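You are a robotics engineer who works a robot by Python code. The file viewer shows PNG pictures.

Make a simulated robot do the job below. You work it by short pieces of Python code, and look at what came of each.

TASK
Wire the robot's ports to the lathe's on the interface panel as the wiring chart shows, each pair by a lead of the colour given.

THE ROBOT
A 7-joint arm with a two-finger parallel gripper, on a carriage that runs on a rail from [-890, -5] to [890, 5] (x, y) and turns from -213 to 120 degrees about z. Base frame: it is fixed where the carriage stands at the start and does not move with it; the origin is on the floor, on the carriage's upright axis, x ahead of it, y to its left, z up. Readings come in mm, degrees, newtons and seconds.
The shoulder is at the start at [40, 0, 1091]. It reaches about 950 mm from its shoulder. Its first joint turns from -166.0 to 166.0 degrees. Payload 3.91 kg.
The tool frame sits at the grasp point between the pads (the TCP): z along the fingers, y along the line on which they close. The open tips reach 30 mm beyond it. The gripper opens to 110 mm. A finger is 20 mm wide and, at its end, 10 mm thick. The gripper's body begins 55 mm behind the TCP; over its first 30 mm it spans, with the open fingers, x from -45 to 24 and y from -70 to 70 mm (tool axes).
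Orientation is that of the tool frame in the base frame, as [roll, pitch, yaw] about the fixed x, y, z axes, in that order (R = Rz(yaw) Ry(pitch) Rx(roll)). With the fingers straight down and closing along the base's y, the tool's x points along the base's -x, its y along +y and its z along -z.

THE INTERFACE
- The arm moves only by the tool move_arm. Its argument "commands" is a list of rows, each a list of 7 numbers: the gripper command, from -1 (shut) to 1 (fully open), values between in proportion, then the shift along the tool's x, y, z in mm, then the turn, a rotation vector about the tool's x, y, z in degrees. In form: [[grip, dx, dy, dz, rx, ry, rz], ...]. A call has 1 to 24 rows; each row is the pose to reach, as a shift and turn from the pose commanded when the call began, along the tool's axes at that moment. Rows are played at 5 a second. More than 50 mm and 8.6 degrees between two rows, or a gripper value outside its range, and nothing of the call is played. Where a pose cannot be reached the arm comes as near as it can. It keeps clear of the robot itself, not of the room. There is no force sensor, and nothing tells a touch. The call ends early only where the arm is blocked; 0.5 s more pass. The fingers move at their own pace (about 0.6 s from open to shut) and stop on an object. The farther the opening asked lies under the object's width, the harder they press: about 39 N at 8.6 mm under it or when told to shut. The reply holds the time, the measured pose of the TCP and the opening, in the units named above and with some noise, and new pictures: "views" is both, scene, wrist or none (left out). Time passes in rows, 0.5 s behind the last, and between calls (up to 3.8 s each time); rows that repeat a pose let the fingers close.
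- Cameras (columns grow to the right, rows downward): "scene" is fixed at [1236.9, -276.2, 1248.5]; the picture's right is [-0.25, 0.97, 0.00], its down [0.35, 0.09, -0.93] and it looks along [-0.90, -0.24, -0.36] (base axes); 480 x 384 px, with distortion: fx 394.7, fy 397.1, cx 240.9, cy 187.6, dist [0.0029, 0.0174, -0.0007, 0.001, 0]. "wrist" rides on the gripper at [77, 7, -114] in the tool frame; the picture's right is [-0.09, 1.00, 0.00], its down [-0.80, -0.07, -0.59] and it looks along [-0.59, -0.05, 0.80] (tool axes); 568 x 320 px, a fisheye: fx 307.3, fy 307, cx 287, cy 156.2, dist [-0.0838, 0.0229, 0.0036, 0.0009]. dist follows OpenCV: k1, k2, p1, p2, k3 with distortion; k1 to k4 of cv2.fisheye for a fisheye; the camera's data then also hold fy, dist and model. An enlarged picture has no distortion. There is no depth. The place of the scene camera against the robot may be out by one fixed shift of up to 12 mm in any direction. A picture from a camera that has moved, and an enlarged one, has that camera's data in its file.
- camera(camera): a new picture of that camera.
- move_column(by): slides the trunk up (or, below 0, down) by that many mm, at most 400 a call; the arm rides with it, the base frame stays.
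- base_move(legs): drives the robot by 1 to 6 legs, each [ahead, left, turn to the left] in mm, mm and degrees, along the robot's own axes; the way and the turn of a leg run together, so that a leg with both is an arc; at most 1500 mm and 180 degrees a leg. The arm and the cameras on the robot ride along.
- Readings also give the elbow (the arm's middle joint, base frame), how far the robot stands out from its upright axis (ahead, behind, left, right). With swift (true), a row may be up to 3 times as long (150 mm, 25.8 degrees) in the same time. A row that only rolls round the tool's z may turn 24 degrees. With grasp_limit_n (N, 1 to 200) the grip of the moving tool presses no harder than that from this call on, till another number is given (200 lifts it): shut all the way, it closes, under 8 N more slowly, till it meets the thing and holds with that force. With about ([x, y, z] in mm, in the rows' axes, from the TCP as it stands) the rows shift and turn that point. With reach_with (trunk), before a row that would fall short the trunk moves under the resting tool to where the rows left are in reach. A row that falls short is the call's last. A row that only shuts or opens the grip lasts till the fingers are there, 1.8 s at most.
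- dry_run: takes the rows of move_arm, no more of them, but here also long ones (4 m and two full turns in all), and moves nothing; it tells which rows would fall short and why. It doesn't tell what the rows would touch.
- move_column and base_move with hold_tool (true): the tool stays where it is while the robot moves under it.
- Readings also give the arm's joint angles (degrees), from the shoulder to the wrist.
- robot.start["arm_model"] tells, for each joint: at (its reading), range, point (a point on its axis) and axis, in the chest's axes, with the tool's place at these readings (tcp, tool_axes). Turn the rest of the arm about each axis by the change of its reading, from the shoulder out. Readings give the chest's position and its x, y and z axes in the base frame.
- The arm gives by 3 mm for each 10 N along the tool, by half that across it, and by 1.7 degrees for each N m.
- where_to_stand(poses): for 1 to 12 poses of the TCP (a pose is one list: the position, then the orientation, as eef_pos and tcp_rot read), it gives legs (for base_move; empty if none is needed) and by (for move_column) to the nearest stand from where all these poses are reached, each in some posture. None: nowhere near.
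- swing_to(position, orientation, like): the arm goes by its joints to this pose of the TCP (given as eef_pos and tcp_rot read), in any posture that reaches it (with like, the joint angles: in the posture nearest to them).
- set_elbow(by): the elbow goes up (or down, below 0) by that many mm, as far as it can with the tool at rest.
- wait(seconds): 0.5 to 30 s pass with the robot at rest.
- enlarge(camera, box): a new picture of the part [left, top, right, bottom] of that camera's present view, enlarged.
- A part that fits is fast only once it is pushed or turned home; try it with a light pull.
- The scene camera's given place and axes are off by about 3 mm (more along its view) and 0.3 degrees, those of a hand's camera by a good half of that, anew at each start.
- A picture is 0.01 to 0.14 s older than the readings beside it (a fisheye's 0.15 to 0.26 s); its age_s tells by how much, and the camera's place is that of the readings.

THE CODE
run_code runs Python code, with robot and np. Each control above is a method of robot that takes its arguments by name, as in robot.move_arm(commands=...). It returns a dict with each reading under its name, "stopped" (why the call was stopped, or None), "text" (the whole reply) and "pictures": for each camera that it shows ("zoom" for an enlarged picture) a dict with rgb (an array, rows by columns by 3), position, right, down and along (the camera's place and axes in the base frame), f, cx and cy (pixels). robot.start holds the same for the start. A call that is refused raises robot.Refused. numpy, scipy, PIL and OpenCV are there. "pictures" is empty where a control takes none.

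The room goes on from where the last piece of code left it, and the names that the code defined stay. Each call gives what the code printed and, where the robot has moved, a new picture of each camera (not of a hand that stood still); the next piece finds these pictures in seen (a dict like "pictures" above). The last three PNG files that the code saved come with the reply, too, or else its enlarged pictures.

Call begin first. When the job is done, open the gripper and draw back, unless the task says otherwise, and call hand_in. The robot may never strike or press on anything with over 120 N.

Request:
begin()

```text
The code runs in /workdir/runs/start0.
t: 0.0
eef_pos: [27.9, -426.0, 1113.7]
tcp_rot: [-179.9, -0.1, -179.9]
finger_gap: 110.0
joint angles: [91.2, 8.4, -0.5, 110.8, 0.1, 60.8, -91.7]
elbow: [34.6, -93.3, 1459.4]
trunk travel left (down, up): [-536.0, 54.0]
robot x, y, heading: [-2.6, 0.2, 0.3]
stands out: [1101.0, 1101.0, 220.0, 495.0]
chest position: [-0.0, 0.2, 1092.2]
chest axes: [[1.0, 0.0, 0.0], [0.0, 1.0, 0.0], [0.0, 0.0, 1.0]]
at 0 s; pictures: scene, wrist
```

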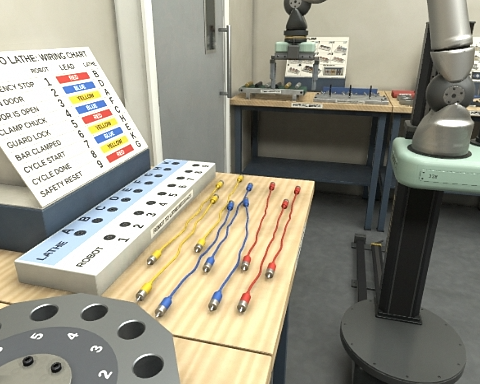

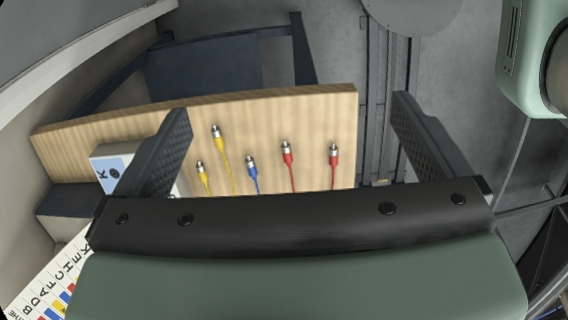

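```python
import json
print({k:v for k,v in robot.start.items() if k not in('pictures',)})
r=robot.enlarge(camera='scene',box=[0,30,170,220])
r=robot.enlarge(camera='scene',box=[0,140,230,310])
r=robot.enlarge(camera='scene',box=[120,160,320,330])
print({k:v for k,v in r['pictures']['zoom'].items() if k!='rgb'}, r['pictures']['zoom']['rgb'].shape)
```

```text
{'stopped': None, 'text': 't: 0.0\neef_pos: [27.9, -426.0, 1113.7]\ntcp_rot: [-179.9, -0.1, -179.9]\nfinger_gap: 110.0\njoint angles: [91.2, 8.4, -0.5, 110.8, 0.1, 60.8, -91.7]\nelbow: [34.6, -93.3, 1459.4]\ntrunk travel left (down, up): [-536.0, 54.0]\nrobot x, y, heading: [-2.6, 0.2, 0.3]\nstands out: [1101.0, 1101.0, 220.0, 495.0]\nchest position: [-0.0, 0.2, 1092.2]\nchest axes: [[1.0, 0.0, 0.0], [0.0, 1.0, 0.0], [0.0, 0.0, 1.0]]', 't': 0.0, 'eef_pos': [27.9, -426.0, 1113.7], 'tcp_rot': [-179.9, -0.1, -179.9], 'finger_gap': 110.0, 'joint angles': [91.2, 8.4, -0.5, 110.8, 0.1, 60.8, -91.7], 'elbow': [34.6, -93.3, 1459.4], 'trunk travel left (down, up)': [-536.0, 54.0], 'robot x, y, heading': [-2.6, 0.2, 0.3], 'stands out': [1101.0, 1101.0, 220.0, 495.0], 'chest position': [-0.0, 0.2, 1092.2], 'chest axes': [[1.0, 0.0, 0.0], [0.0, 1.0, 0.0], [0.0, 0.0, 1.0]], 'arm_model': {'at': [91.19, 8.4, -0.49, 110.79, 0.07, 60.8, -91.71], 'range': [[-164.0, 164.0], [-84.0, 118.0], [-147.0, 147.0], [2.0, 147.0], [-164.0, 164.0], [-115.0, 115.0], [-172.0, 172.0]], 'point': [[40.0, 0.0, -160.0], [40.0, 0.0, 0.0], [39.7, -16.7, 112.8], [37.8, -92.9, 370.4], [34.3, -211.9, 347.2], [27.9, -425.5, 227.8], [27.9, -425.5, 157.8]], 'axis': [[0.0, 0.0, -1.0], [0.9998, -0.0207, 0.0], [-0.003, -0.1461, 0.9893], [0.9996, -0.0292, -0.0012], [-0.0261, -0.8726, -0.4878], [0.9996, -0.0298, -0.0001], [-0.0001, -0.0001, -1.0]], 'slides': [False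, False, False, False, False, False, False], 'tcp': [27.9, -425.5, 22.8], 'tool_axes': [[-1.0, -0.0001, 0.0001], [-0.0001, 1.0, -0.0001], [-0.0001, -0.0001, -1.0]]}}
{'position': array([1236.9, -276.2, 1248.5]), 'right': array([-0.2525,  0.9676,  0.    ]), 'down': array([ 0.3468,  0.0905, -0.9336]), 'along': array([-0.9033, -0.2357, -0.3584]), 'f': 896.6, 'cx': 287.5, 'cy': 62.3, 'age_s': 0.087} (384, 480, 3)
at 0 s; pictures: 002_zoom.png, 003_zoom.png, 004_zoom.png
```

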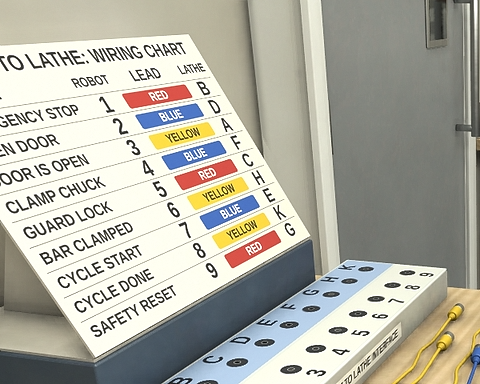

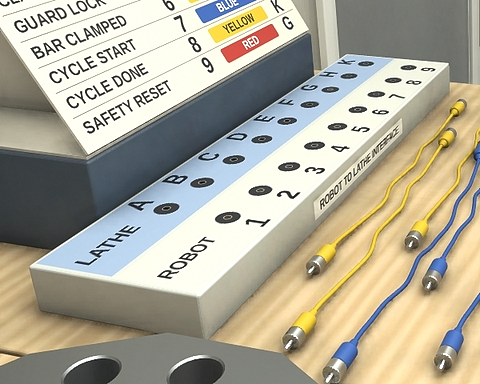

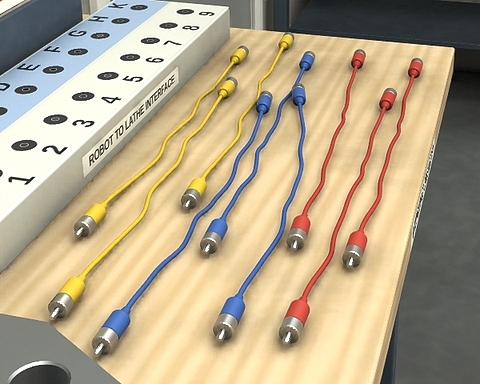

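```python
import cv2, time
from scipy.spatial.transform import Rotation as Rot
from PIL import Image
np.set_printoptions(precision=2,suppress=True,linewidth=160)
def ray(p,u,v):
    fx=p['f']; fy=p.get('fy',fx); d=p.get('dist',None); m=p.get('model',None)
    K=np.array([[fx,0,p['cx']],[0,fy,p['cy']],[0,0,1.]])
    pt=np.array([[[u,v]]],float)
    if d is None: n=np.array([(u-p['cx'])/fx,(v-p['cy'])/fy])
    elif len(d)==4: n=cv2.fisheye.undistortPoints(pt,K,np.array(d,float)).ravel()
    else: n=cv2.undistortPoints(pt,K,np.array(d,float)).ravel()
    w=np.array(p['right'])*n[0]+np.array(p['down'])*n[1]+np.array(p['along'])
    return np.array(p['position'],float),w/np.linalg.norm(w)
def proj(p,X):
    X=np.atleast_2d(np.array(X,float))-np.array(p['position'])
    c=np.stack([X@np.array(p['right']),X@np.array(p['down']),X@np.array(p['along'])],1)
    fx=p['f']; fy=p.get('fy',fx); d=p.get('dist',None)
    K=np.array([[fx,0,p['cx']],[0,fy,p['cy']],[0,0,1.]])
    if d is None: o=np.stack([fx*c[:,0]/c[:,2]+p['cx'],fy*c[:,1]/c[:,2]+p['cy']],1)
    elif len(d)==4: o=cv2.fisheye.projectPoints(c.reshape(-1,1,3),np.zeros(3),np.zeros(3),K,np.array(d,float))[0].reshape(-1,2)
    else: o=cv2.projectPoints(c.reshape(-1,1,3),np.zeros(3),np.zeros(3),K,np.array(d,float))[0].reshape(-1,2)
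    return o[0] if len(o)==1 else o
def onz(p,u,v,z):
    o,w=ray(p,u,v); return o+w*(z-o[2])/w[2]
def tri(obs):
    A=np.zeros((3,3));b=np.zeros(3);rs=[]
    for p,u,v in obs:
        o,w=ray(p,u,v);M=np.eye(3)-np.outer(w,w);A+=M;b+=M@o;rs.append((o,M))
    X=np.linalg.solve(A,b)
    return X,np.array([np.linalg.norm(M@(X-o)) for o,M in rs])
S0=robot.start['pictures']['scene'];W0=robot.start['pictures']['wrist']
print({k:v for k,v in W0.items() if k!='rgb'});print({k:v for k,v in S0.items() if k!='rgb'})
print('corner',tri([(S0,315,181),(W0,357,90)]))
print('red',tri([(S0,297,190),(W0,333,155)]))
print('red',tri([(S0,272,186),(W0,287,153)]))
print('yel',tri([(S0,240,178),(W0,218,137)]))
print('panel corner',tri([(S0,165,159),(W0,89,157)]))
```

```text
{'position': array([ -47.4, -418.3, 1227.4]), 'right': array([0.09, 1.  , 0.  ]), 'down': array([ 0.8 , -0.07,  0.6 ]), 'along': array([ 0.59, -0.05, -0.8 ]), 'f': 307.3, 'cx': 287.0, 'cy': 156.2, 'fy': 307.0, 'dist': array([-0.08,  0.02,  0.  ,  0.  ]), 'model': 'fisheye', 'age_s': 0.241}
{'position': array([1236.9, -276.2, 1248.5]), 'right': array([-0.25,  0.97,  0.  ]), 'down': array([ 0.35,  0.09, -0.93]), 'along': array([-0.9 , -0.24, -0.36]), 'f': 394.7, 'cx': 240.9, 'cy': 187.6, 'fy': 397.1, 'dist': array([ 0.  ,  0.02, -0.  ,  0.  ,  0.  ]), 'model': 'radial', 'age_s': 0.087}
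corner (array([ 127.18, -339.04,  850.98]), array([1.78, 1.78]))
red (array([ 230.05, -376.83,  857.68]), array([4.31, 4.31]))
red (array([ 220.63, -446.55,  858.16]), array([5.33, 5.33]))
yel (array([ 184.07, -546.72,  858.04]), array([7.27, 7.27]))
panel corner (array([ 179.59, -783.44,  890.8 ]), array([10.79, 10.79]))
at 0 s; pictures: none, as the robot has not moved
```

```python
class St: pass
st=St(); st.r=robot.start; st.grip=1.0
def upd(r):
    if 'eef_pos' in r: st.r=r
    if r.get('stopped'): print('STOPPED:',r['stopped'])
    return r
def cur():
    return np.array(st.r['eef_pos'],float),Rot.from_euler('xyz',st.r['tcp_rot'],degrees=True).as_matrix()
def eul(R): return Rot.from_matrix(R).as_euler('xyz',degrees=True)
def RT(az,tilt):
    # az: azimuth of the camera side (tool x); tilt>0: fingers lean toward az (camera on top); tilt<0: camera below
    a=np.radians(az);t=np.radians(tilt);h=np.array([np.cos(a),np.sin(a),0]);up=np.array([0,0,1.])
    z=h*np.sin(t)-up*np.cos(t);x=h*np.cos(t)+up*np.sin(t);return np.stack([x,np.cross(z,x),z],1)
def g_of(mm): return float(np.clip(mm/55.-1,-1,1))
def mkrows(way,step=35,rstep=7.5,grip=None,start=None):
    p0,R0=cur() if start is None else start
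    g=st.grip if grip is None else grip
    rows=[];pa,Ra=p0,R0
    for pb,Rb in way:
        pb=np.array(pb,float);rv=Rot.from_matrix(Ra.T@Rb).as_rotvec()
        n=max(1,int(np.ceil(max(np.linalg.norm(pb-pa)/step,np.degrees(np.linalg.norm(rv))/rstep))))
        for i in range(1,n+1):
            p=pa+(pb-pa)*i/n;R=Ra@Rot.from_rotvec(rv*i/n).as_matrix()
            rows.append((p,R))
        pa,Ra=pb,Rb
    return rows
def rel(rows,p0,R0,g):
    return [[g,*map(float,R0.T@(p-p0)),*map(float,np.degrees(Rot.from_matrix(R0.T@R).as_rotvec()))] for p,R in rows]
def path(way,step=35,rstep=7.5,grip=None,views='none',hold=0,**kw):
    if grip is not None: st.grip=grip
    rows=mkrows(way,step,rstep); rows+= [rows[-1]]*hold
    p0,R0=cur()
    for i in range(0,len(rows),24):
        ch=rows[i:i+24]
        r=upd(robot.move_arm(commands=rel(ch,p0,R0,st.grip),views=views,**kw))
        p0,R0=ch[-1]
        pe,Re=cur()
        if r.get('stopped') or np.linalg.norm(pe-p0)>12:
            print('SHORT',pe,p0,r['text']);return r
    return r
def goto(p,R=None,**kw):
    return path([(p,cur()[1] if R is None else R)],**kw)
def dry(way):
    p0,R0=cur();r=robot.dry_run(commands=rel([(np.array(p,float),R) for p,R in way],p0,R0,st.grip));return r['text']
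def show():
    r=st.r;print('t',r['t'],'pos',r['eef_pos'],'rot',r['tcp_rot'],'gap',r['finger_gap'],'q',r['joint angles'],'base',r['robot x, y, heading'],'trunk',r['trunk travel left (down, up)'])
def cam(c='wrist'):
    r=robot.camera(camera=c);return r['pictures'][c]
def zoom(c,box):
    return robot.enlarge(camera=c,box=[int(b) for b in box])['pictures']['zoom']
def save(im,name,s=1):
    if isinstance(im,dict): im=im['rgb']
    im=np.ascontiguousarray(im).astype(np.uint8)
    if s!=1: im=cv2.resize(im,None,fx=s,fy=s,interpolation=cv2.INTER_CUBIC)
    Image.fromarray(im).save(name)
r=upd(robot.base_move(legs=[[400,0,0]]));show();print(r['text'])
p,R=cur()
print(dry([(np.array([430,-480,1100]),RT(90,0))]))
```

```text
t 2.6 pos [424.4, -423.7, 1114.9] rot [-179.9, -0.1, -179.9] gap 110.0 q [91.2, 8.4, -0.5, 110.8, 0.1, 60.8, -91.7] base [396.5, 3.0, -0.1] trunk [-536.0, 54.0]
t: 2.6
eef_pos: [424.4, -423.7, 1114.9]
tcp_rot: [-179.9, -0.1, -179.9]
finger_gap: 110.0
joint angles: [91.2, 8.4, -0.5, 110.8, 0.1, 60.8, -91.7]
elbow: [434.6, -90.2, 1461.0]
trunk travel left (down, up): [-536.0, 54.0]
robot x, y, heading: [396.5, 3.0, -0.1]
stands out: [704.0, 1497.0, 220.0, 495.0]
chest position: [396.3, 1.0, 1090.7]
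chest axes: [[1.0, 0.0, -0.0001], [0.0, 1.0, 0.0], [0.0001, 0.0, 1.0]]
every row is in reach
at 3 s; pictures: scene, wrist
```

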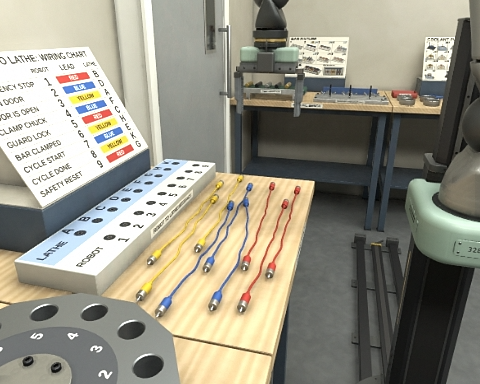

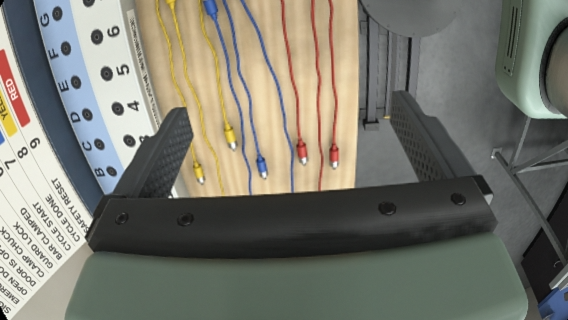

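```python
goto([460,-560,1100],RT(90,0));show()
goto([460,-640,1080],RT(90,20));show()
V={}
V['a']=cam();save(V['a'],'a.png',2)
z=zoom('scene',[150,0,330,144])
```

```text
t 5.7 pos [459.5, -560.0, 1099.2] rot [179.8, -0.3, 89.6] gap 110.0 q [77.7, 29.5, -14.5, 83.6, 7.8, 68.2, -3.0] base [394.4, 1.2, 0.0] trunk [-536.0, 54.0]
t 6.9 pos [460.7, -640.6, 1080.6] rot [-179.9, -19.8, 90.1] gap 110.0 q [84.8, 61.3, -12.5, 30.1, 10.4, 109.0, -1.2] base [394.4, 1.2, 0.0] trunk [-536.0, 54.0]
at 7 s; pictures: scene, wrist, a.png
```

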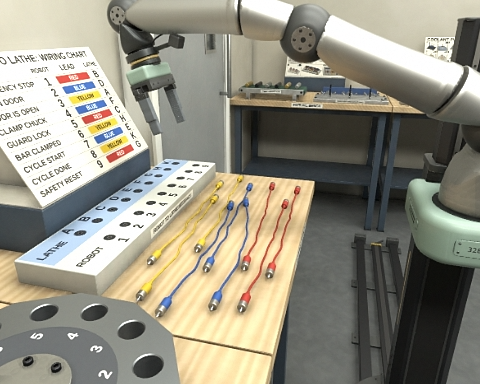

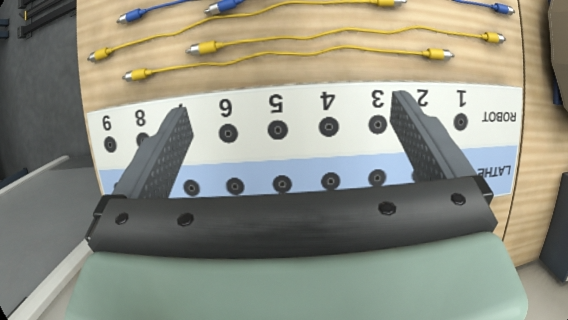

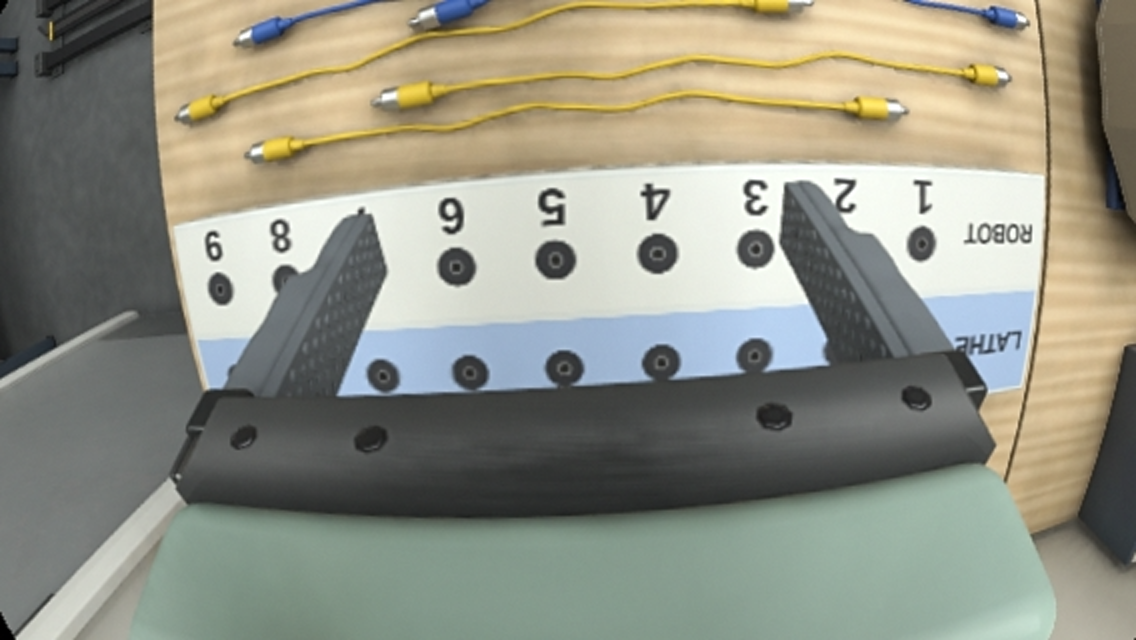

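```python
r=robot.camera(camera='wrist');print(r['text'],r.keys())
for i in range(5):
    r=robot.wait(seconds=0.5);print(r['t'],r['eef_pos'],r['tcp_rot'],r['joint angles'],r['robot x, y, heading'],r['chest position'])
for i in range(3):
    p=cam();print(np.round(p['position'],2).tolist(),p['along'].tolist(),p['right'].tolist())
z1=zoom('wrist',[210,100,350,200]);print({k:v for k,v in z1.items() if k!='rgb'},z1['rgb'].shape)
z2=zoom('wrist',[170,10,260,70])
z3=zoom('scene',[90,10,210,140])
```

```text
taken dict_keys(['stopped', 'text', 'taken', 'pictures'])
7.5 [461.7, -641.8, 1080.8] [-179.8, -19.7, 90.2] [84.8, 61.7, -12.5, 29.3, 10.5, 109.3, -1.1] [394.4, 1.2, 0.0] [396.8, 0.9, 1090.7]
8.0 [461.7, -641.6, 1080.6] [-179.9, -19.8, 90.1] [84.8, 61.7, -12.5, 29.4, 10.5, 109.3, -1.1] [394.4, 1.2, 0.0] [396.8, 1.0, 1090.7]
8.5 [461.7, -641.6, 1080.5] [-179.9, -19.8, 90.1] [84.8, 61.7, -12.5, 29.4, 10.5, 109.3, -1.1] [394.4, 1.2, 0.0] [396.8, 1.0, 1090.7]
9.0 [461.7, -641.6, 1080.6] [-179.9, -19.8, 90.1] [84.8, 61.7, -12.5, 29.4, 10.5, 109.3, -1.1] [394.4, 1.2, 0.0] [396.8, 1.0, 1090.7]
9.5 [461.7, -641.6, 1080.6] [-179.9, -19.8, 90.1] [84.8, 61.7, -12.5, 29.4, 10.5, 109.3, -1.1] [394.4, 1.2, 0.0] [396.8, 1.0, 1090.7]
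[468.0, -605.9, 1214.7] [-0.0553, -0.2847, -0.9571] [0.9961, -0.0819, -0.0332]
[468.0, -605.9, 1214.7] [-0.0553, -0.2847, -0.9571] [0.9961, -0.0819, -0.0332]
[468.0, -605.9, 1214.7] [-0.0553, -0.2847, -0.9571] [0.9961, -0.0819, -0.0332]
{'position': array([ 468. , -605.9, 1214.7]), 'right': array([ 1.  , -0.08, -0.03]), 'down': array([-0.07, -0.96,  0.29]), 'along': array([-0.06, -0.28, -0.96]), 'f': 1201.7, 'cx': 313.3, 'cy': 309.6, 'age_s': 0.224} (568, 568, 3)
at 9 s; pictures: scene, wrist, 022_zoom.png, 023_zoom.png, 024_zoom.png
```

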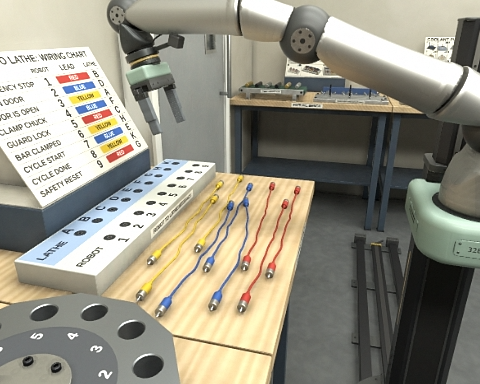

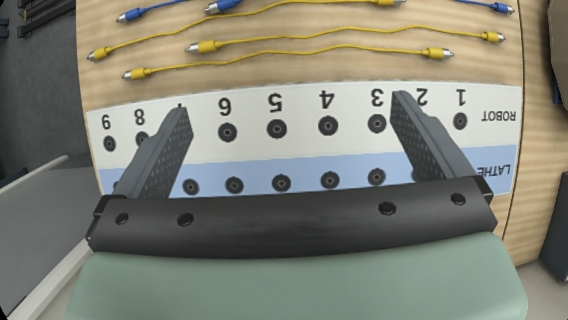

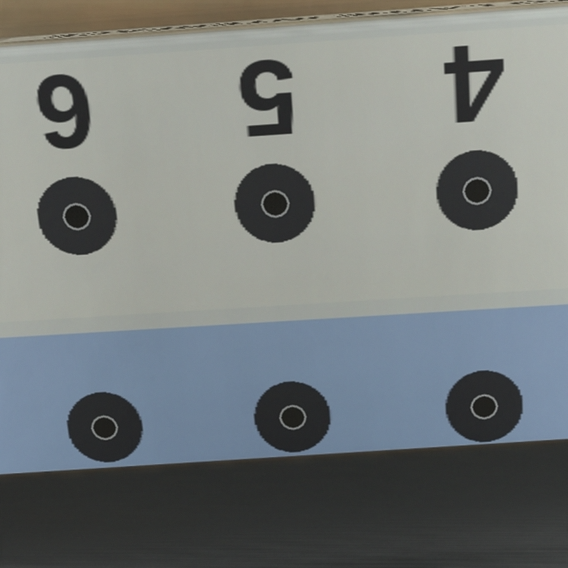

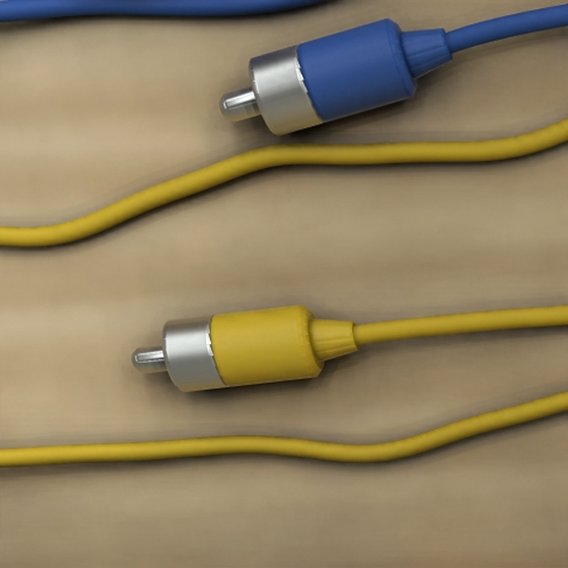

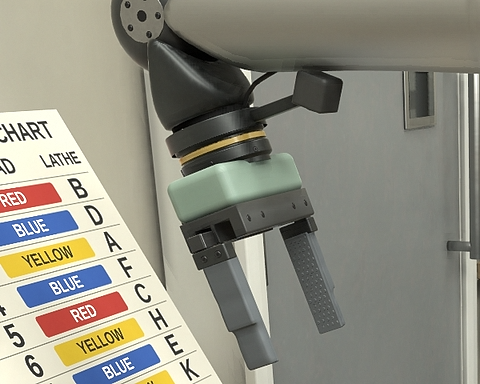

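```python
def settle(s=0.8): return upd(robot.wait(seconds=s))
def snap(box=None):
    p=cam() if box is None else zoom('wrist',box)
    p=dict(p);p['tcp'],p['R']=cur();return p
upd(robot.wait(seconds=.5))
a=snap()
for u,v in [(227,132),(277,129),(328,126),(377,124),(460,121),(110,144),(191,187),(234,186),(281,183),(330,181)]:
    print(onz(a,u,v,890))
CAL=[a]
CALZ=[snap([180,20,390,200])]
print(dry([(np.array([460,-680,1020]),RT(90,0))]))
goto([460,-690,1030],RT(90,0));settle();show()
CAL.append(snap());CALZ.append(snap([180,20,390,200]))
X,e=tri([(CAL[0],277,129),(S0,160,202.5)]);print(X,e)
save(CAL[-1],'a.png',2);save(CALZ[-1],'b.png')
```

```text
[ 385.42 -669.83  890.  ]
[ 441.07 -671.09  890.  ]
[ 496.3  -671.71  890.  ]
[ 551.44 -672.64  890.  ]
[ 661.97 -673.18  890.  ]
[ 220.89 -669.37  890.  ]
[ 330.37 -732.91  890.  ]
[ 384.8  -734.18  890.  ]
[ 439.91 -733.78  890.  ]
[ 495.78 -735.43  890.  ]
every row is in reach
t 11.9 pos [459.7, -688.6, 1030.2] rot [179.8, -0.2, 90.2] gap 110.0 q [82.9, 55.0, -13.0, 48.8, 11.0, 77.3, -3.1] base [394.4, 1.2, 0.0] trunk [-536.0, 54.0]
[ 441.87 -678.84  875.61] [5.19 5.19]
at 12 s; pictures: scene, wrist, a.png, b.png
```

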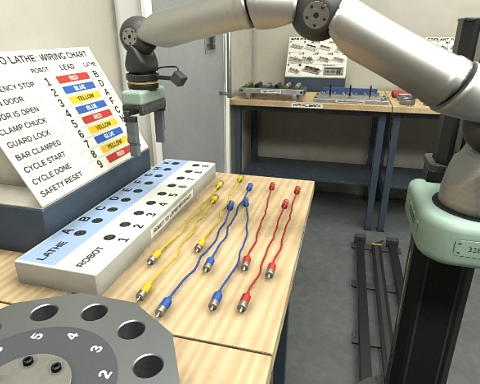

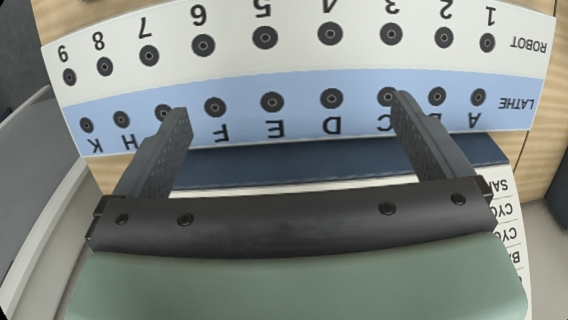

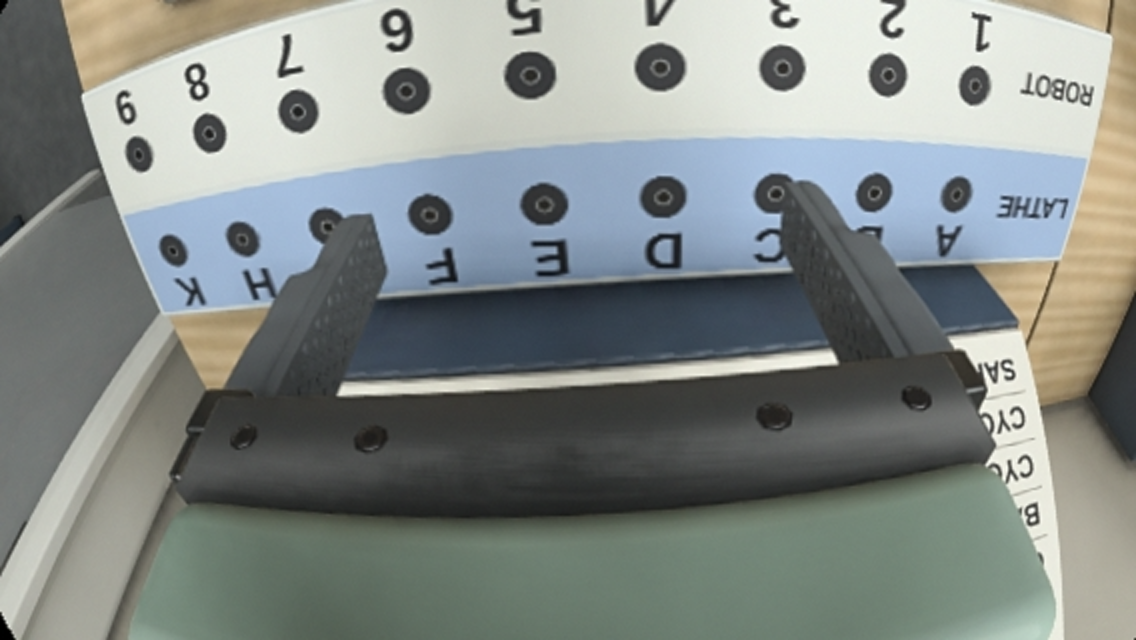

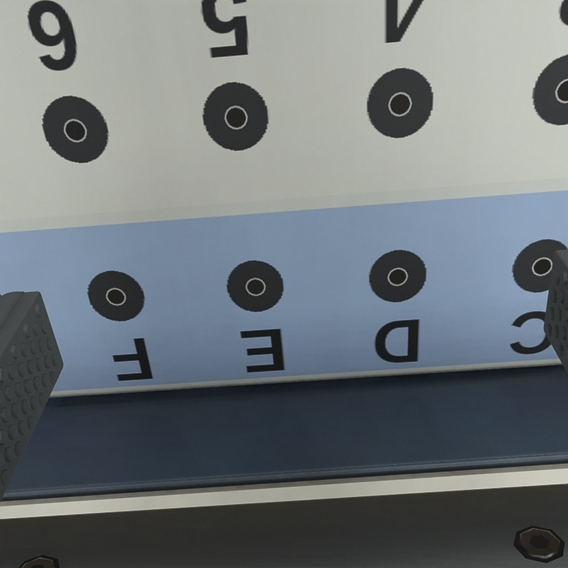

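```python
def grab():
    settle(1.0);CAL.append(snap())
    for b in ([180,0,390,200],):
        CALZ.append(snap(b))
    show()
goto([460,-620,990],RT(90,-25));grab()
goto([330,-640,960],RT(90,-45));grab()
goto([590,-640,960],RT(90,-45));grab()
save(CAL[-1],'a.png',2)
goto([560,-640,1000],RT(90,-20));
print(dry([(np.array([520,-660,1000]),RT(20,20))]))
print(dry([(np.array([400,-660,1000]),RT(160,20))]))
```

```text
t 14.1 pos [458.6, -619.6, 989.1] rot [-179.5, 25.2, 90.4] gap 110.0 q [79.5, 34.0, -10.7, 98.3, 11.0, 23.3, -6.4] base [394.4, 1.2, 0.0] trunk [-536.0, 54.0]
t 16.4 pos [331.1, -640.1, 960.1] rot [179.6, 45.2, 89.5] gap 110.0 q [118.2, 39.3, 21.0, 105.7, 9.1, -7.1, -26.1] base [394.4, 1.2, 0.0] trunk [-536.0, 54.0]
t 19.4 pos [589.7, -640.7, 960.3] rot [-179.6, 44.9, 90.0] gap 110.0 q [58.7, 40.2, -18.6, 102.7, 42.4, -5.1, -21.9] base [394.4, 1.2, 0.0] trunk [-536.0, 54.0]
every row is in reach
every row is in reach
at 21 s; pictures: scene, wrist, a.png
```

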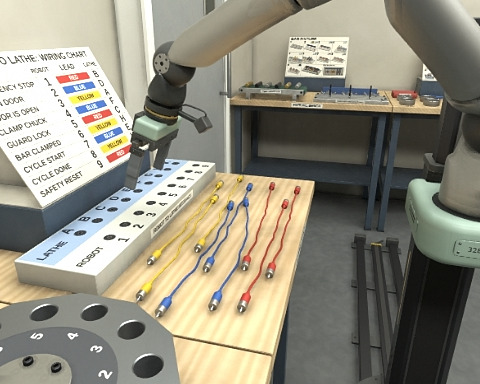

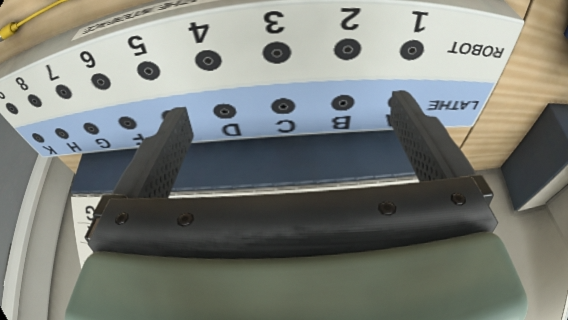

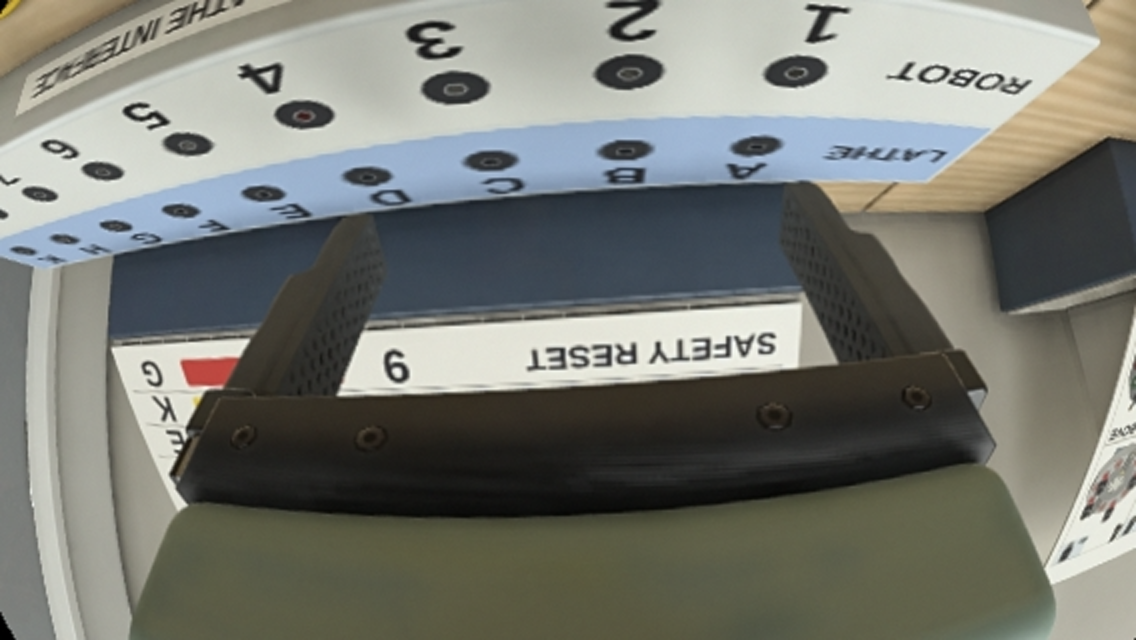

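```python
goto([470,-660,1010],RT(20,25));grab();save(CAL[-1],'a.png',1)
goto([460,-640,1020],RT(90,0));
goto([420,-660,1010],RT(160,25));grab();save(CAL[-1],'b.png',1)
goto([440,-560,1080],RT(90,0));settle()
LET='ABCDEFGHK'
def gridpos(par,row,i):
    x0,y0,z0,th,pit,dy=par[:6]
    u=np.array([np.cos(th),np.sin(th),0]);v=np.array([-np.sin(th),np.cos(th),0])
    return np.array([x0,y0,z0])-u*pit*(i-4)-v*dy*row
G=np.array([441,-671,890,-0.01,55,62.])
def rect(p,c,half,res,z=None):
    n=int(2*half/res);xs=(np.arange(n)-(n-1)/2)*res
    X,Y=np.meshgrid(c[0]+xs,c[1]-xs);P=np.stack([X.ravel(),Y.ravel(),np.full(n*n,c[2])],1)
    uv=proj(p,P).reshape(n,n,2).astype(np.float32)
    im=cv2.remap(np.ascontiguousarray(p['rgb']).astype(np.uint8),uv[...,0],uv[...,1],cv2.INTER_CUBIC,borderValue=(0,0,0))
    return im,xs
def find_disc(p,c):
    if (np.array(c)-p['position'])@p['along']<20: return None
    im,xs=rect(p,c,22,0.2);g=im.astype(float).max(2)
    lo,hi=np.percentile(g,8),np.percentile(g,75)
    if hi-lo<40: return None
    m=(g<(lo+hi)/2).astype(np.uint8)
    cs,_=cv2.findContours(m,cv2.RETR_EXTERNAL,cv2.CHAIN_APPROX_NONE);best=None
    for k in cs:
        A=cv2.contourArea(k)*.04
        if 280<A<480 and len(k)>20:
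            (x,y),(a,b),_=cv2.fitEllipse(k)
            if abs(a/b-1)<.15 and abs(np.pi*a*b/4*.04/A-1)<.02 and k.min()>0 and k.max()<len(xs)-1:
                best=(np.array([c[0]+xs[0]+x*.2,c[1]-xs[0]-y*.2,c[2]]),(a+b)*.1)
    return best
OBS=[]
for k,p in enumerate(CAL+CALZ):
    out=[]
    for row in (0,1):
        for i in range(9):
            f=find_disc(p,gridpos(G,row,i))
            if f is not None:
                uv=proj(p,f[0]);OBS.append((p,row,i,uv,k));out.append((row,i,np.round(f[0]-gridpos(G,row,i),1)[:2].tolist(),round(f[1],1)))
    print(k,out)
```

```text
t 24.4 pos [472.2, -659.9, 1010.8] rot [-180.0, -24.7, 20.0] gap 110.0 q [78.3, 61.5, -39.2, 50.8, 53.8, 92.8, 49.8] base [394.4, 1.2, 0.0] trunk [-536.0, 54.0]
t 30.4 pos [420.9, -658.8, 1010.0] rot [179.8, -25.4, 159.9] gap 110.0 q [70.1, 61.2, -36.6, 50.2, 7.5, 82.9, -73.6] base [394.4, 1.2, 0.0] trunk [-536.0, 54.0]
0 [(0, 0, [0.7, 0.4], 21.6), (0, 2, [0.2, 0.4], 21.7), (0, 3, [-0.0, 0.5], 21.7), (0, 4, [-0.5, 0.5], 21.6), (0, 5, [-0.6, 0.5], 21.8), (0, 8, [-1.7, 0.6], 21.6), (1, 4, [-0.6, -0.7], 21.6), (1, 5, [-0.6, -0.6], 21.6), (1, 6, [-1.0, -0.7], 21.3)]
1 [(0, 0, [0.6, -0.6], 21.5), (0, 1, [0.5, -0.7], 21.4), (0, 2, [0.6, -0.7], 21.6), (0, 3, [0.7, -0.7], 21.6), (0, 4, [0.7, -0.8], 21.5), (0, 5, [1.0, -0.9], 21.6), (0, 6, [1.1, -0.9], 21.4), (0, 7, [1.3, -0.9], 21.4), (0, 8, [1.5, -1.0], 21.4), (1, 0, [0.4, -1.4], 21.6), (1, 1, [0.4, -1.3], 21.4), (1, 3, [0.7, -1.4], 21.5), (1, 4, [0.7, -1.4], 21.6), (1, 5, [1.1, -1.5], 21.6), (1, 7, [1.4, -1.7], 21.5), (1, 8, [1.7, -1.7], 21.4)]
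2 [(0, 0, [-0.5, 3.4], 21.3), (0, 1, [-0.1, 3.3], 21.2), (0, 2, [0.3, 3.3], 21.3), (0, 3, [0.8, 3.2], 21.3), (0, 4, [1.2, 3.1], 21.4), (0, 5, [1.9, 3.1], 21.3), (0, 6, [2.5, 2.9], 21.2), (0, 7, [3.1, 2.9], 21.1), (0, 8, [3.9, 2.7], 21.1), (1, 0, [-0.8, 3.4], 21.2), (1, 1, [-0.3, 3.4], 21.0), (1, 3, [0.9, 3.2], 21.3), (1, 4, [1.2, 3.3], 21.2), (1, 5, [2.2, 3.2], 21.2), (1, 7, [3.5, 3.0], 21.1), (1, 8, [4.4, 3.0], 21.1)]
3 [(0, 2, [-9.6, 8.9], 20.5), (0, 3, [-7.7, 8.9], 20.6), (0, 4, [-6.0, 9.0], 20.6), (0, 5, [-3.9, 9.0], 20.8), (0, 6, [-1.9, 9.0], 20.8), (0, 7, [0.2, 9.1], 20.7), (0, 8, [2.4, 9.0], 20.6), (1, 2, [-10.4, 10.9], 20.5), (1, 3, [-8.3, 11.0], 20.3), (1, 4, [-6.4, 11.0], 20.4), (1, 5, [-4.0, 11.2], 20.4), (1, 6, [-1.9, 11.3], 20.2), (1, 7, [0.3, 11.1], 20.3)]
4 [(0, 0, [2.7, 6.3], 21.0), (0, 1, [4.0, 6.3], 21.0), (0, 2, [5.4, 6.3], 21.0), (0, 3, [6.9, 6.3], 20.9), (0, 4, [8.3, 6.4], 20.8), (0, 5, [10.0, 6.3], 20.7), (0, 6, [11.6, 6.2], 20.4), (1, 0, [2.5, 7.5], 20.6), (1, 1, [3.9, 7.7], 20.5), (1, 2, [5.5, 7.7], 20.8), (1, 3, [7.2, 7.6], 20.8), (1, 4, [8.8, 7.8], 20.6), (1, 5, [10.6, 7.6], 20.8)]
5 [(0, 2, [1.2, -1.9], 21.6), (0, 3, [1.3, -1.9], 21.6), (0, 4, [1.2, -1.9], 21.7), (1, 2, [1.3, -2.8], 21.7)]
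6 [(0, 4, [-1.8, -1.1], 21.6), (0, 5, [-1.6, -1.2], 21.6), (0, 6, [-1.7, -1.2], 21.5), (1, 4, [-1.7, -2.0], 21.7), (1, 6, [-1.7, -2.3], 21.5), (1, 7, [-1.8, -2.4], 21.6)]
7 [(0, 2, [0.8, -0.2], 21.8), (0, 3, [0.6, -0.2], 21.8), (0, 4, [0.1, -0.2], 21.8), (0, 5, [-0.1, -0.2], 21.8), (1, 3, [0.5, -1.4], 21.8), (1, 4, [0.1, -1.4], 21.8), (1, 5, [-0.1, -1.4], 21.8), (1, 6, [-0.5, -1.4], 21.7)]
8 [(0, 3, [1.2, -1.2], 21.7), (0, 4, [1.0, -1.3], 21.6), (0, 5, [1.3, -1.3], 21.7), (1, 3, [1.2, -2.1], 21.6), (1, 4, [1.1, -2.1], 21.6), (1, 5, [1.4, -2.1], 21.6)]
9 [(0, 3, [1.3, 2.6], 21.5), (0, 4, [1.5, 2.5], 21.5), (0, 5, [2.1, 2.4], 21.5), (1, 3, [1.4, 2.3], 21.4), (1, 4, [1.7, 2.2], 21.4), (1, 5, [2.3, 2.2], 21.4)]
10 [(0, 5, [-3.5, 8.3], 20.7), (0, 6, [-1.7, 8.3], 20.8), (0, 7, [0.2, 8.3], 20.7), (1, 5, [-3.5, 10.0], 20.8), (1, 6, [-1.6, 10.0], 20.6), (1, 7, [0.5, 10.0], 20.7)]
11 [(0, 1, [4.3, 5.7], 21.1), (0, 2, [5.5, 5.7], 21.2), (1, 0, [3.3, 6.5], 21.0), (1, 1, [4.4, 6.5], 20.9), (1, 2, [5.7, 6.5], 21.0), (1, 3, [7.2, 6.6], 20.6)]
12 [(0, 2, [0.9, -2.4], 21.8), (0, 3, [1.0, -2.4], 21.7), (0, 4, [0.9, -2.5], 21.7)]
13 [(0, 4, [-1.2, -0.9], 21.7), (0, 5, [-1.0, -1.0], 21.7), (0, 6, [-1.2, -1.0], 21.7), (1, 4, [-1.1, -1.9], 21.7)]
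at 34 s; pictures: scene, wrist, a.png, b.png
```

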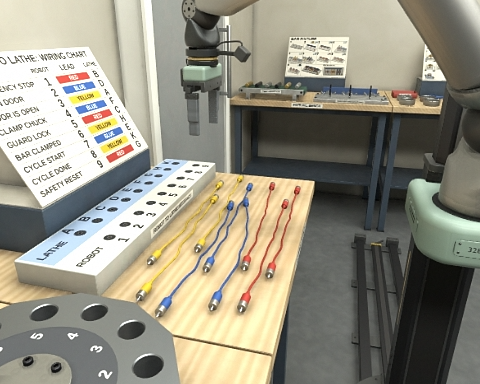

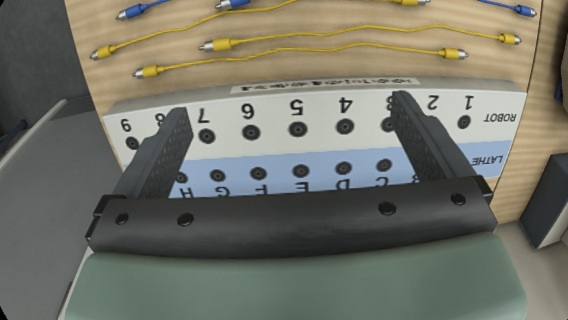

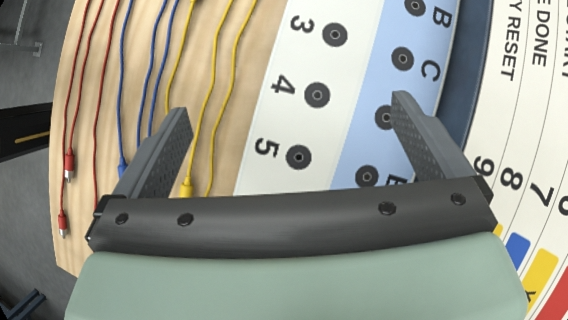

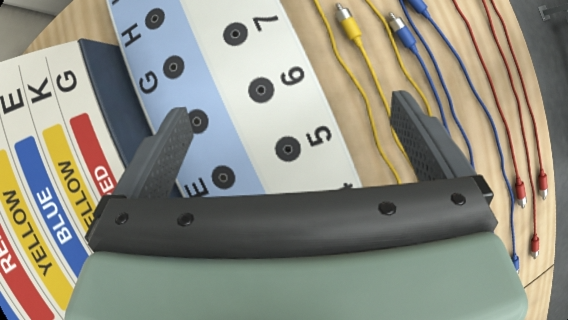

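```python
from scipy.optimize import least_squares
def corr(p,c):
    q=dict(p);A=np.stack([p['right'],p['down'],p['along']],1)
    U,_,Vt=np.linalg.svd(A);A=U@Vt
    B=A@Rot.from_rotvec(np.radians(c[:3])).as_matrix()
    q['position']=np.array(p['position'])+A@c[3:6];q['right'],q['down'],q['along']=B.T
    q['cx']=p['cx']+c[6];q['cy']=p['cy']+c[7]
    return q
def res(x):
    out=[];cache={}
    for p,row,i,uv,k in OBS:
        if k not in cache: cache[k]=corr(p,x[6:14])
        out.append((proj(cache[k],gridpos(x,row,i))-uv)*307/p['f']*(1 if 'dist' in p else 2))
    return np.concatenate(out+[x[6:9]/.3*.1,x[9:12]/2*.1])
sol=least_squares(res,np.r_[G,np.zeros(8)],x_scale=[1,1,1,.001,.1,.1,.1,.1,.1,1,1,1,.3,.3])
print(np.round(sol.x,4).tolist());rr=res(sol.x)[:-6].reshape(-1,2);print(rr.std(0))
ks=np.array([o[4] for o in OBS])
for k in sorted(set(ks)): print(k,rr[ks==k].mean(0),rr[ks==k].std(0))
cov=np.linalg.inv(sol.jac.T@sol.jac)*rr.var();print(np.sqrt(np.diag(cov)))
for p in CAL: print(p['R'].T@(p['position']-p['tcp']),p['R'].T@p['along']*100)
```

```text
[440.7908, -673.1286, 884.0985, -0.0117, 56.4274, 64.661, -0.185, 0.0908, 0.0874, -1.3866, -1.0587, -0.6795, -0.3041, -0.6653]
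[0.8  0.83]
0 [0.97 0.55] [0.24 0.09]
1 [-0.16 -0.11] [0.49 0.23]
2 [-0.54 -0.45] [0.35 0.14]
3 [-0.27  0.81] [0.54 0.24]
4 [-0.02 -0.49] [0.32 0.06]
5 [ 0.67 -0.21] [0.08 0.12]
6 [0.6 0.2] [0.15 0.23]
7 [1.46 0.86] [0.14 0.07]
8 [-0.58 -0.48] [0.48 0.33]
9 [-1.22 -1.36] [0.41 0.24]
10 [-0.33  2.04] [0.68 0.45]
11 [-0.62 -1.3 ] [0.77 0.06]
12 [ 0.64 -0.89] [0.3  0.16]
13 [0.77 0.48] [0.18 0.16]
[0.11 0.1  0.17 0.   0.03 0.16 0.1  0.06 0.04 0.29 0.5  0.18 0.19 0.17]
[  79.      6.26 -114.09] [-59.2   -5.44  80.42]
[  77.78    5.97 -113.81] [-59.29  -5.29  80.35]
[  76.67    7.63 -114.62] [-59.25  -5.26  80.39]
[  79.26    6.5  -115.81] [-59.03  -5.38  80.54]
[  76.92    8.19 -115.4 ] [-59.06  -5.16  80.52]
[  76.24    6.17 -113.31] [-59.36  -5.22  80.3 ]
[  77.64    6.42 -113.66] [-59.23  -5.35  80.4 ]
at 34 s; pictures: none, as the robot has not moved
```

```python
A0=np.mean([p['R'].T@np.stack([p['right'],p['down'],p['along']],1) for p in CAL],0);U,_,Vt=np.linalg.svd(A0);A0=U@Vt
t0=np.mean([p['R'].T@(p['position']-p['tcp']) for p in CAL],0);print(t0)
def viatcp(p):
    q=dict(p);q['position']=p['tcp']+p['R']@t0;q['right'],q['down'],q['along']=(p['R']@A0).T;return q
def res2(x):
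    out=[];cache={}
    for p,row,i,uv,k in OBS:
        if k not in cache: cache[k]=corr(viatcp(p),x[6:14])
        out.append((proj(cache[k],gridpos(x,row,i))-uv)*307/p['f']*(1 if 'dist' in p else 2))
    return np.concatenate(out+[x[6:9]/.3*.1,x[9:12]/2*.1])
sol2=least_squares(res2,np.r_[G,np.zeros(8)],x_scale=[1,1,1,.001,.1,.1,.1,.1,.1,1,1,1,.3,.3])
print(np.round(sol2.x,4).tolist());rr=res2(sol2.x)[:-6].reshape(-1,2);print(rr.std(0))
for k in sorted(set(ks)): print(k,rr[ks==k].mean(0),rr[ks==k].std(0))
for p in CAL: print(p['tcp'],p['position']-(p['tcp']+p['R']@t0), np.degrees(Rot.from_matrix(np.stack([p['right'],p['down'],p['along']],1)@(p['R']@A0).T).as_rotvec()))
for i in range(4):
    r=upd(robot.move_arm(commands=[[1,0,0,0,0,0,0]],views='wrist'));p=r['pictures']['wrist'];t,R=cur();print(t,R.T@(p['position']-t),r['chest position'],r['joint angles'])
```

```text
[  77.64    6.73 -114.39]
[440.8609, -673.3982, 885.4439, -0.0076, 55.9716, 64.0277, 0.0627, -0.2953, -0.1295, 0.4831, 0.4352, 0.5321, -1.0256, -0.8096]
[0.83 0.88]
0 [-0.02 -0.39] [0.1  0.09]
1 [-0.72 -0.46] [0.24 0.12]
2 [0.52 0.82] [0.17 0.24]
3 [ 0.23 -0.6 ] [0.28 0.17]
4 [0.5  0.07] [0.23 0.17]
5 [-0.45  0.93] [0.2  0.17]
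6 [-0.68  0.08] [0.18 0.09]
7 [ 0.01 -0.9 ] [0.14 0.14]
8 [-1.83 -0.89] [0.25 0.13]
9 [1.52 2.  ] [0.35 0.18]
10 [ 0.42 -1.42] [0.37 0.44]
11 [1.14 0.45] [0.47 0.14]
12 [-0.72  2.01] [0.29 0.63]
13 [-1.48  0.05] [0.22 0.34]
[ 461.7 -641.6 1080.6] [-0.47  1.38  0.19] [-0.    0.06 -0.09]
[ 459.7 -688.6 1030.2] [-0.77  0.13 -0.58] [-0.07 -0.03 -0.02]
[ 458.6 -619.6  989.1] [ 0.9  -0.78  0.62] [-0.03 -0.    0.03]
[ 331.1 -640.1  960.1] [-0.22  2.15 -0.14] [ 0.12  0.03 -0.04]
[ 589.7 -640.7  960.3] [1.47 0.19 1.22] [ 0.1  -0.01  0.08]
[ 472.2 -659.9 1010.8] [-0.97  0.25 -1.57] [-0.06  0.09  0.07]
[ 420.9 -658.8 1010. ] [-0.4  -0.19 -0.65] [-0.03 -0.01  0.02]
[ 440.3 -559.6 1079.5] [  77.81    6.26 -114.58] [397.8, 1.1, 1091.1] [58.1, 37.3, -48.2, 86.0, 28.7, 69.4, -20.5]
[ 440.3 -559.6 1079.5] [  77.81    6.36 -114.58] [397.8, 1.1, 1091.1] [58.1, 37.3, -48.2, 86.0, 28.7, 69.4, -20.5]
[ 440.3 -559.6 1079.5] [  77.81    6.36 -114.58] [397.8, 1.1, 1091.1] [58.1, 37.3, -48.2, 86.0, 28.7, 69.4, -20.5]
[ 440.3 -559.6 1079.5] [  77.81    6.36 -114.58] [397.8, 1.1, 1091.1] [58.1, 37.3, -48.2, 86.0, 28.7, 69.4, -20.5]
at 35 s; pictures: scene, wrist
```

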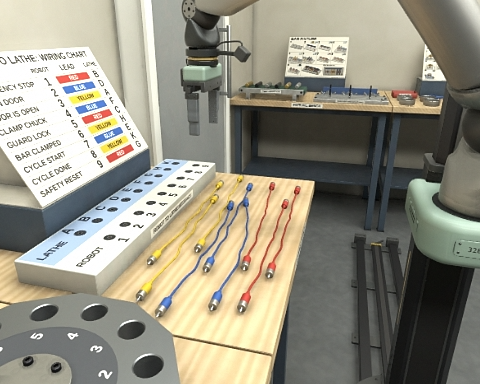

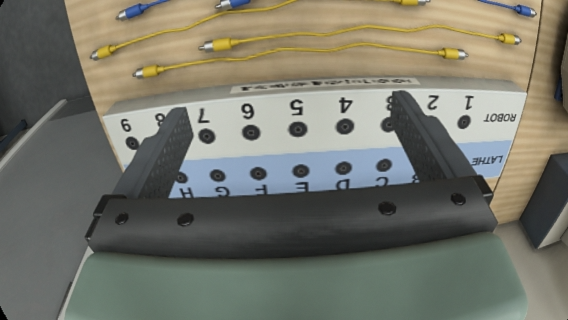

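```python
def res3(x):
    xx=np.r_[x[:4],56.,64.,x[4:]]
    return np.r_[res(xx)[:-6]*.0,res2(xx)]
s3=least_squares(lambda x:res2(np.r_[x[:4],56.,64.,x[4:]]),np.r_[sol2.x[:4],sol2.x[6:]]);print(s3.x.round(4).tolist())
s4=least_squares(lambda x:res(np.r_[x[:4],56.,64.,x[4:]]),np.r_[sol.x[:4],sol.x[6:]]);print(s4.x.round(4).tolist())
def ortho(p,x0,x1,y0,y1,z,res):
    xs=np.arange(x0,x1,res);ys=np.arange(y1,y0,-res);X,Y=np.meshgrid(xs,ys)
    P=np.stack([X.ravel(),Y.ravel(),np.full(X.size,z)],1)
    uv=proj(p,P).reshape(*X.shape,2).astype(np.float32)
    back=((P-p['position'])@p['along']<5).reshape(X.shape);uv[back]=-10
    return cv2.remap(np.ascontiguousarray(p['rgb']).astype(np.uint8),uv[...,0],uv[...,1],cv2.INTER_CUBIC)
def gridlines(im,x0,y1,res,step=50):
    im=im.copy();H,W=im.shape[:2]
    for x in np.arange(np.ceil(x0/step)*step,x0+W*res,step):
        u=int(round((x-x0)/res));cv2.line(im,(u,0),(u,8),(0,0,0),1);cv2.putText(im,str(int(x)),(u-12,20),0,.38,(0,0,0),1,cv2.LINE_AA)
        for y in np.arange(np.floor(y1/step)*step,y1-H*res,-step):
            v=int(round((y1-y)/res));cv2.drawMarker(im,(u,v),(0,90,0),cv2.MARKER_CROSS,5,1)
    for y in np.arange(np.floor(y1/step)*step,y1-H*res,-step):
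        v=int(round((y1-y)/res));cv2.putText(im,str(int(y)),(2,v+4),0,.38,(0,0,0),1,cv2.LINE_AA)
    return im
goto([470,-560,1180],RT(90,20));settle();show()
M1=snap();MZ=snap([110,0,460,200])
save(gridlines(ortho(MZ,120,860,-800,-320,857,.7),120,-320,.7),'a.png')
```

```text
[440.8607, -673.3949, 885.4261, -0.0075, 0.077, -0.2942, -0.1299, 0.4824, 0.4974, 0.4606, -1.0267, -0.8091]
[440.8541, -673.2771, 884.8778, -0.0118, -0.0301, 0.0279, 0.0736, -1.1068, -0.1712, 0.5415, -0.3414, -0.6514]
t 36.6 pos [469.4, -560.9, 1178.4] rot [-180.0, -20.0, 90.0] gap 110.0 q [67.2, 45.4, -44.8, 54.1, 25.8, 109.7, -12.7] base [394.4, 1.2, 0.0] trunk [-536.0, 54.0]
at 37 s; pictures: scene, wrist, a.png
```

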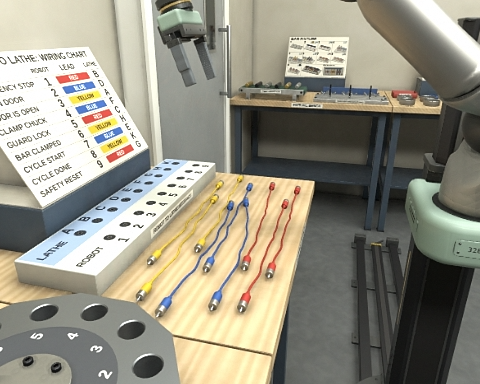

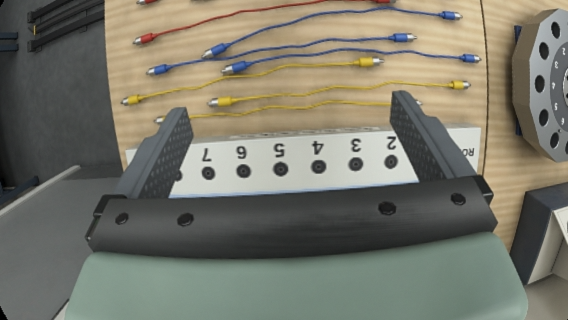

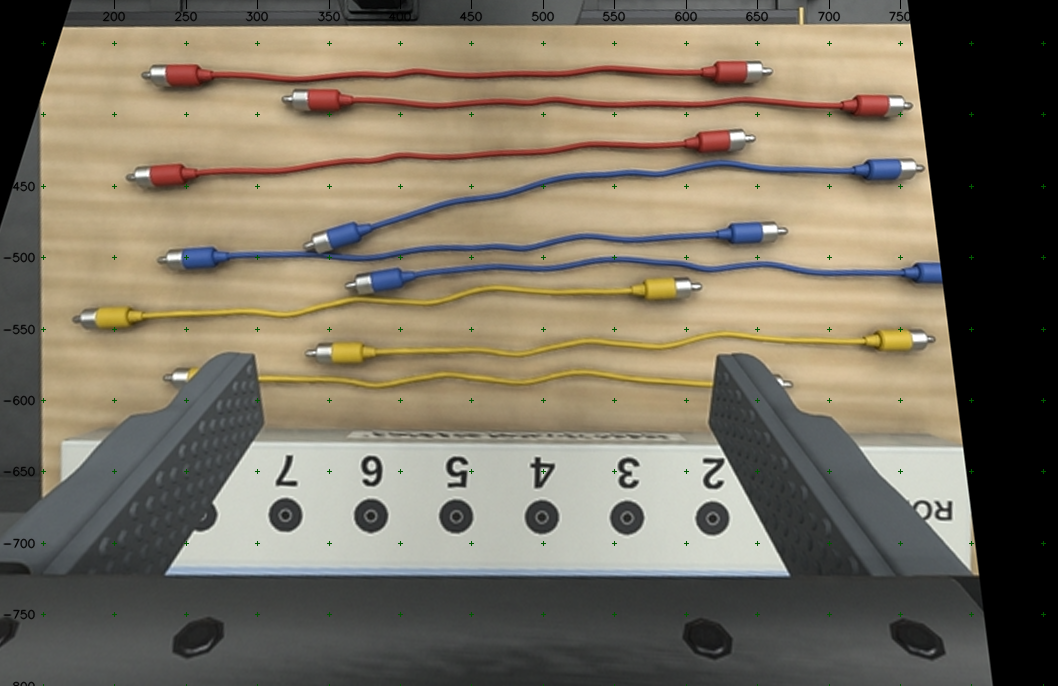

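```python
G=np.array([440.85,-673.35,885.2,-0.0095,56.,64.])
CC=np.array([0.02,-0.13,-0.03,-0.3,0.16,0.5,-0.5,-0.5])
goto([700,-450,1090],RT(108,0),grip=g_of(24));settle();show()
p,R=cur();c=proj(S0,p-R[:,2]*70);print(c)
z=zoom('scene',[c[0]-110,max(0,c[1]-100),c[0]+110,c[1]+90])
im=z['rgb'].copy();im=cv2.resize(im,None,fx=2,fy=2,interpolation=cv2.INTER_CUBIC)
for x in range(-60,121,20):
    for zz in range(-170,41,20):
        uv=proj(z,p+R@np.array([x,0,zz]))*2
        cv2.drawMarker(im,(int(uv[0]),int(uv[1])),(255,0,0) if x else (0,0,255),cv2.MARKER_CROSS,6 if zz!=30 else 12,1)
save(im,'a.png')
z2=zoom('scene',[20,45,145,185]);save(z2,'b.png',2)
```

```text
t 39.4 pos [699.1, -449.0, 1092.2] rot [179.8, 0.0, 108.1] gap 24.2 q [26.6, 29.3, -45.6, 93.9, 22.6, 66.5, -5.9] base [394.4, 1.2, 0.0] trunk [-536.0, 54.0]
[218.67 100.92]
at 39 s; pictures: scene, wrist, a.png, b.png
```

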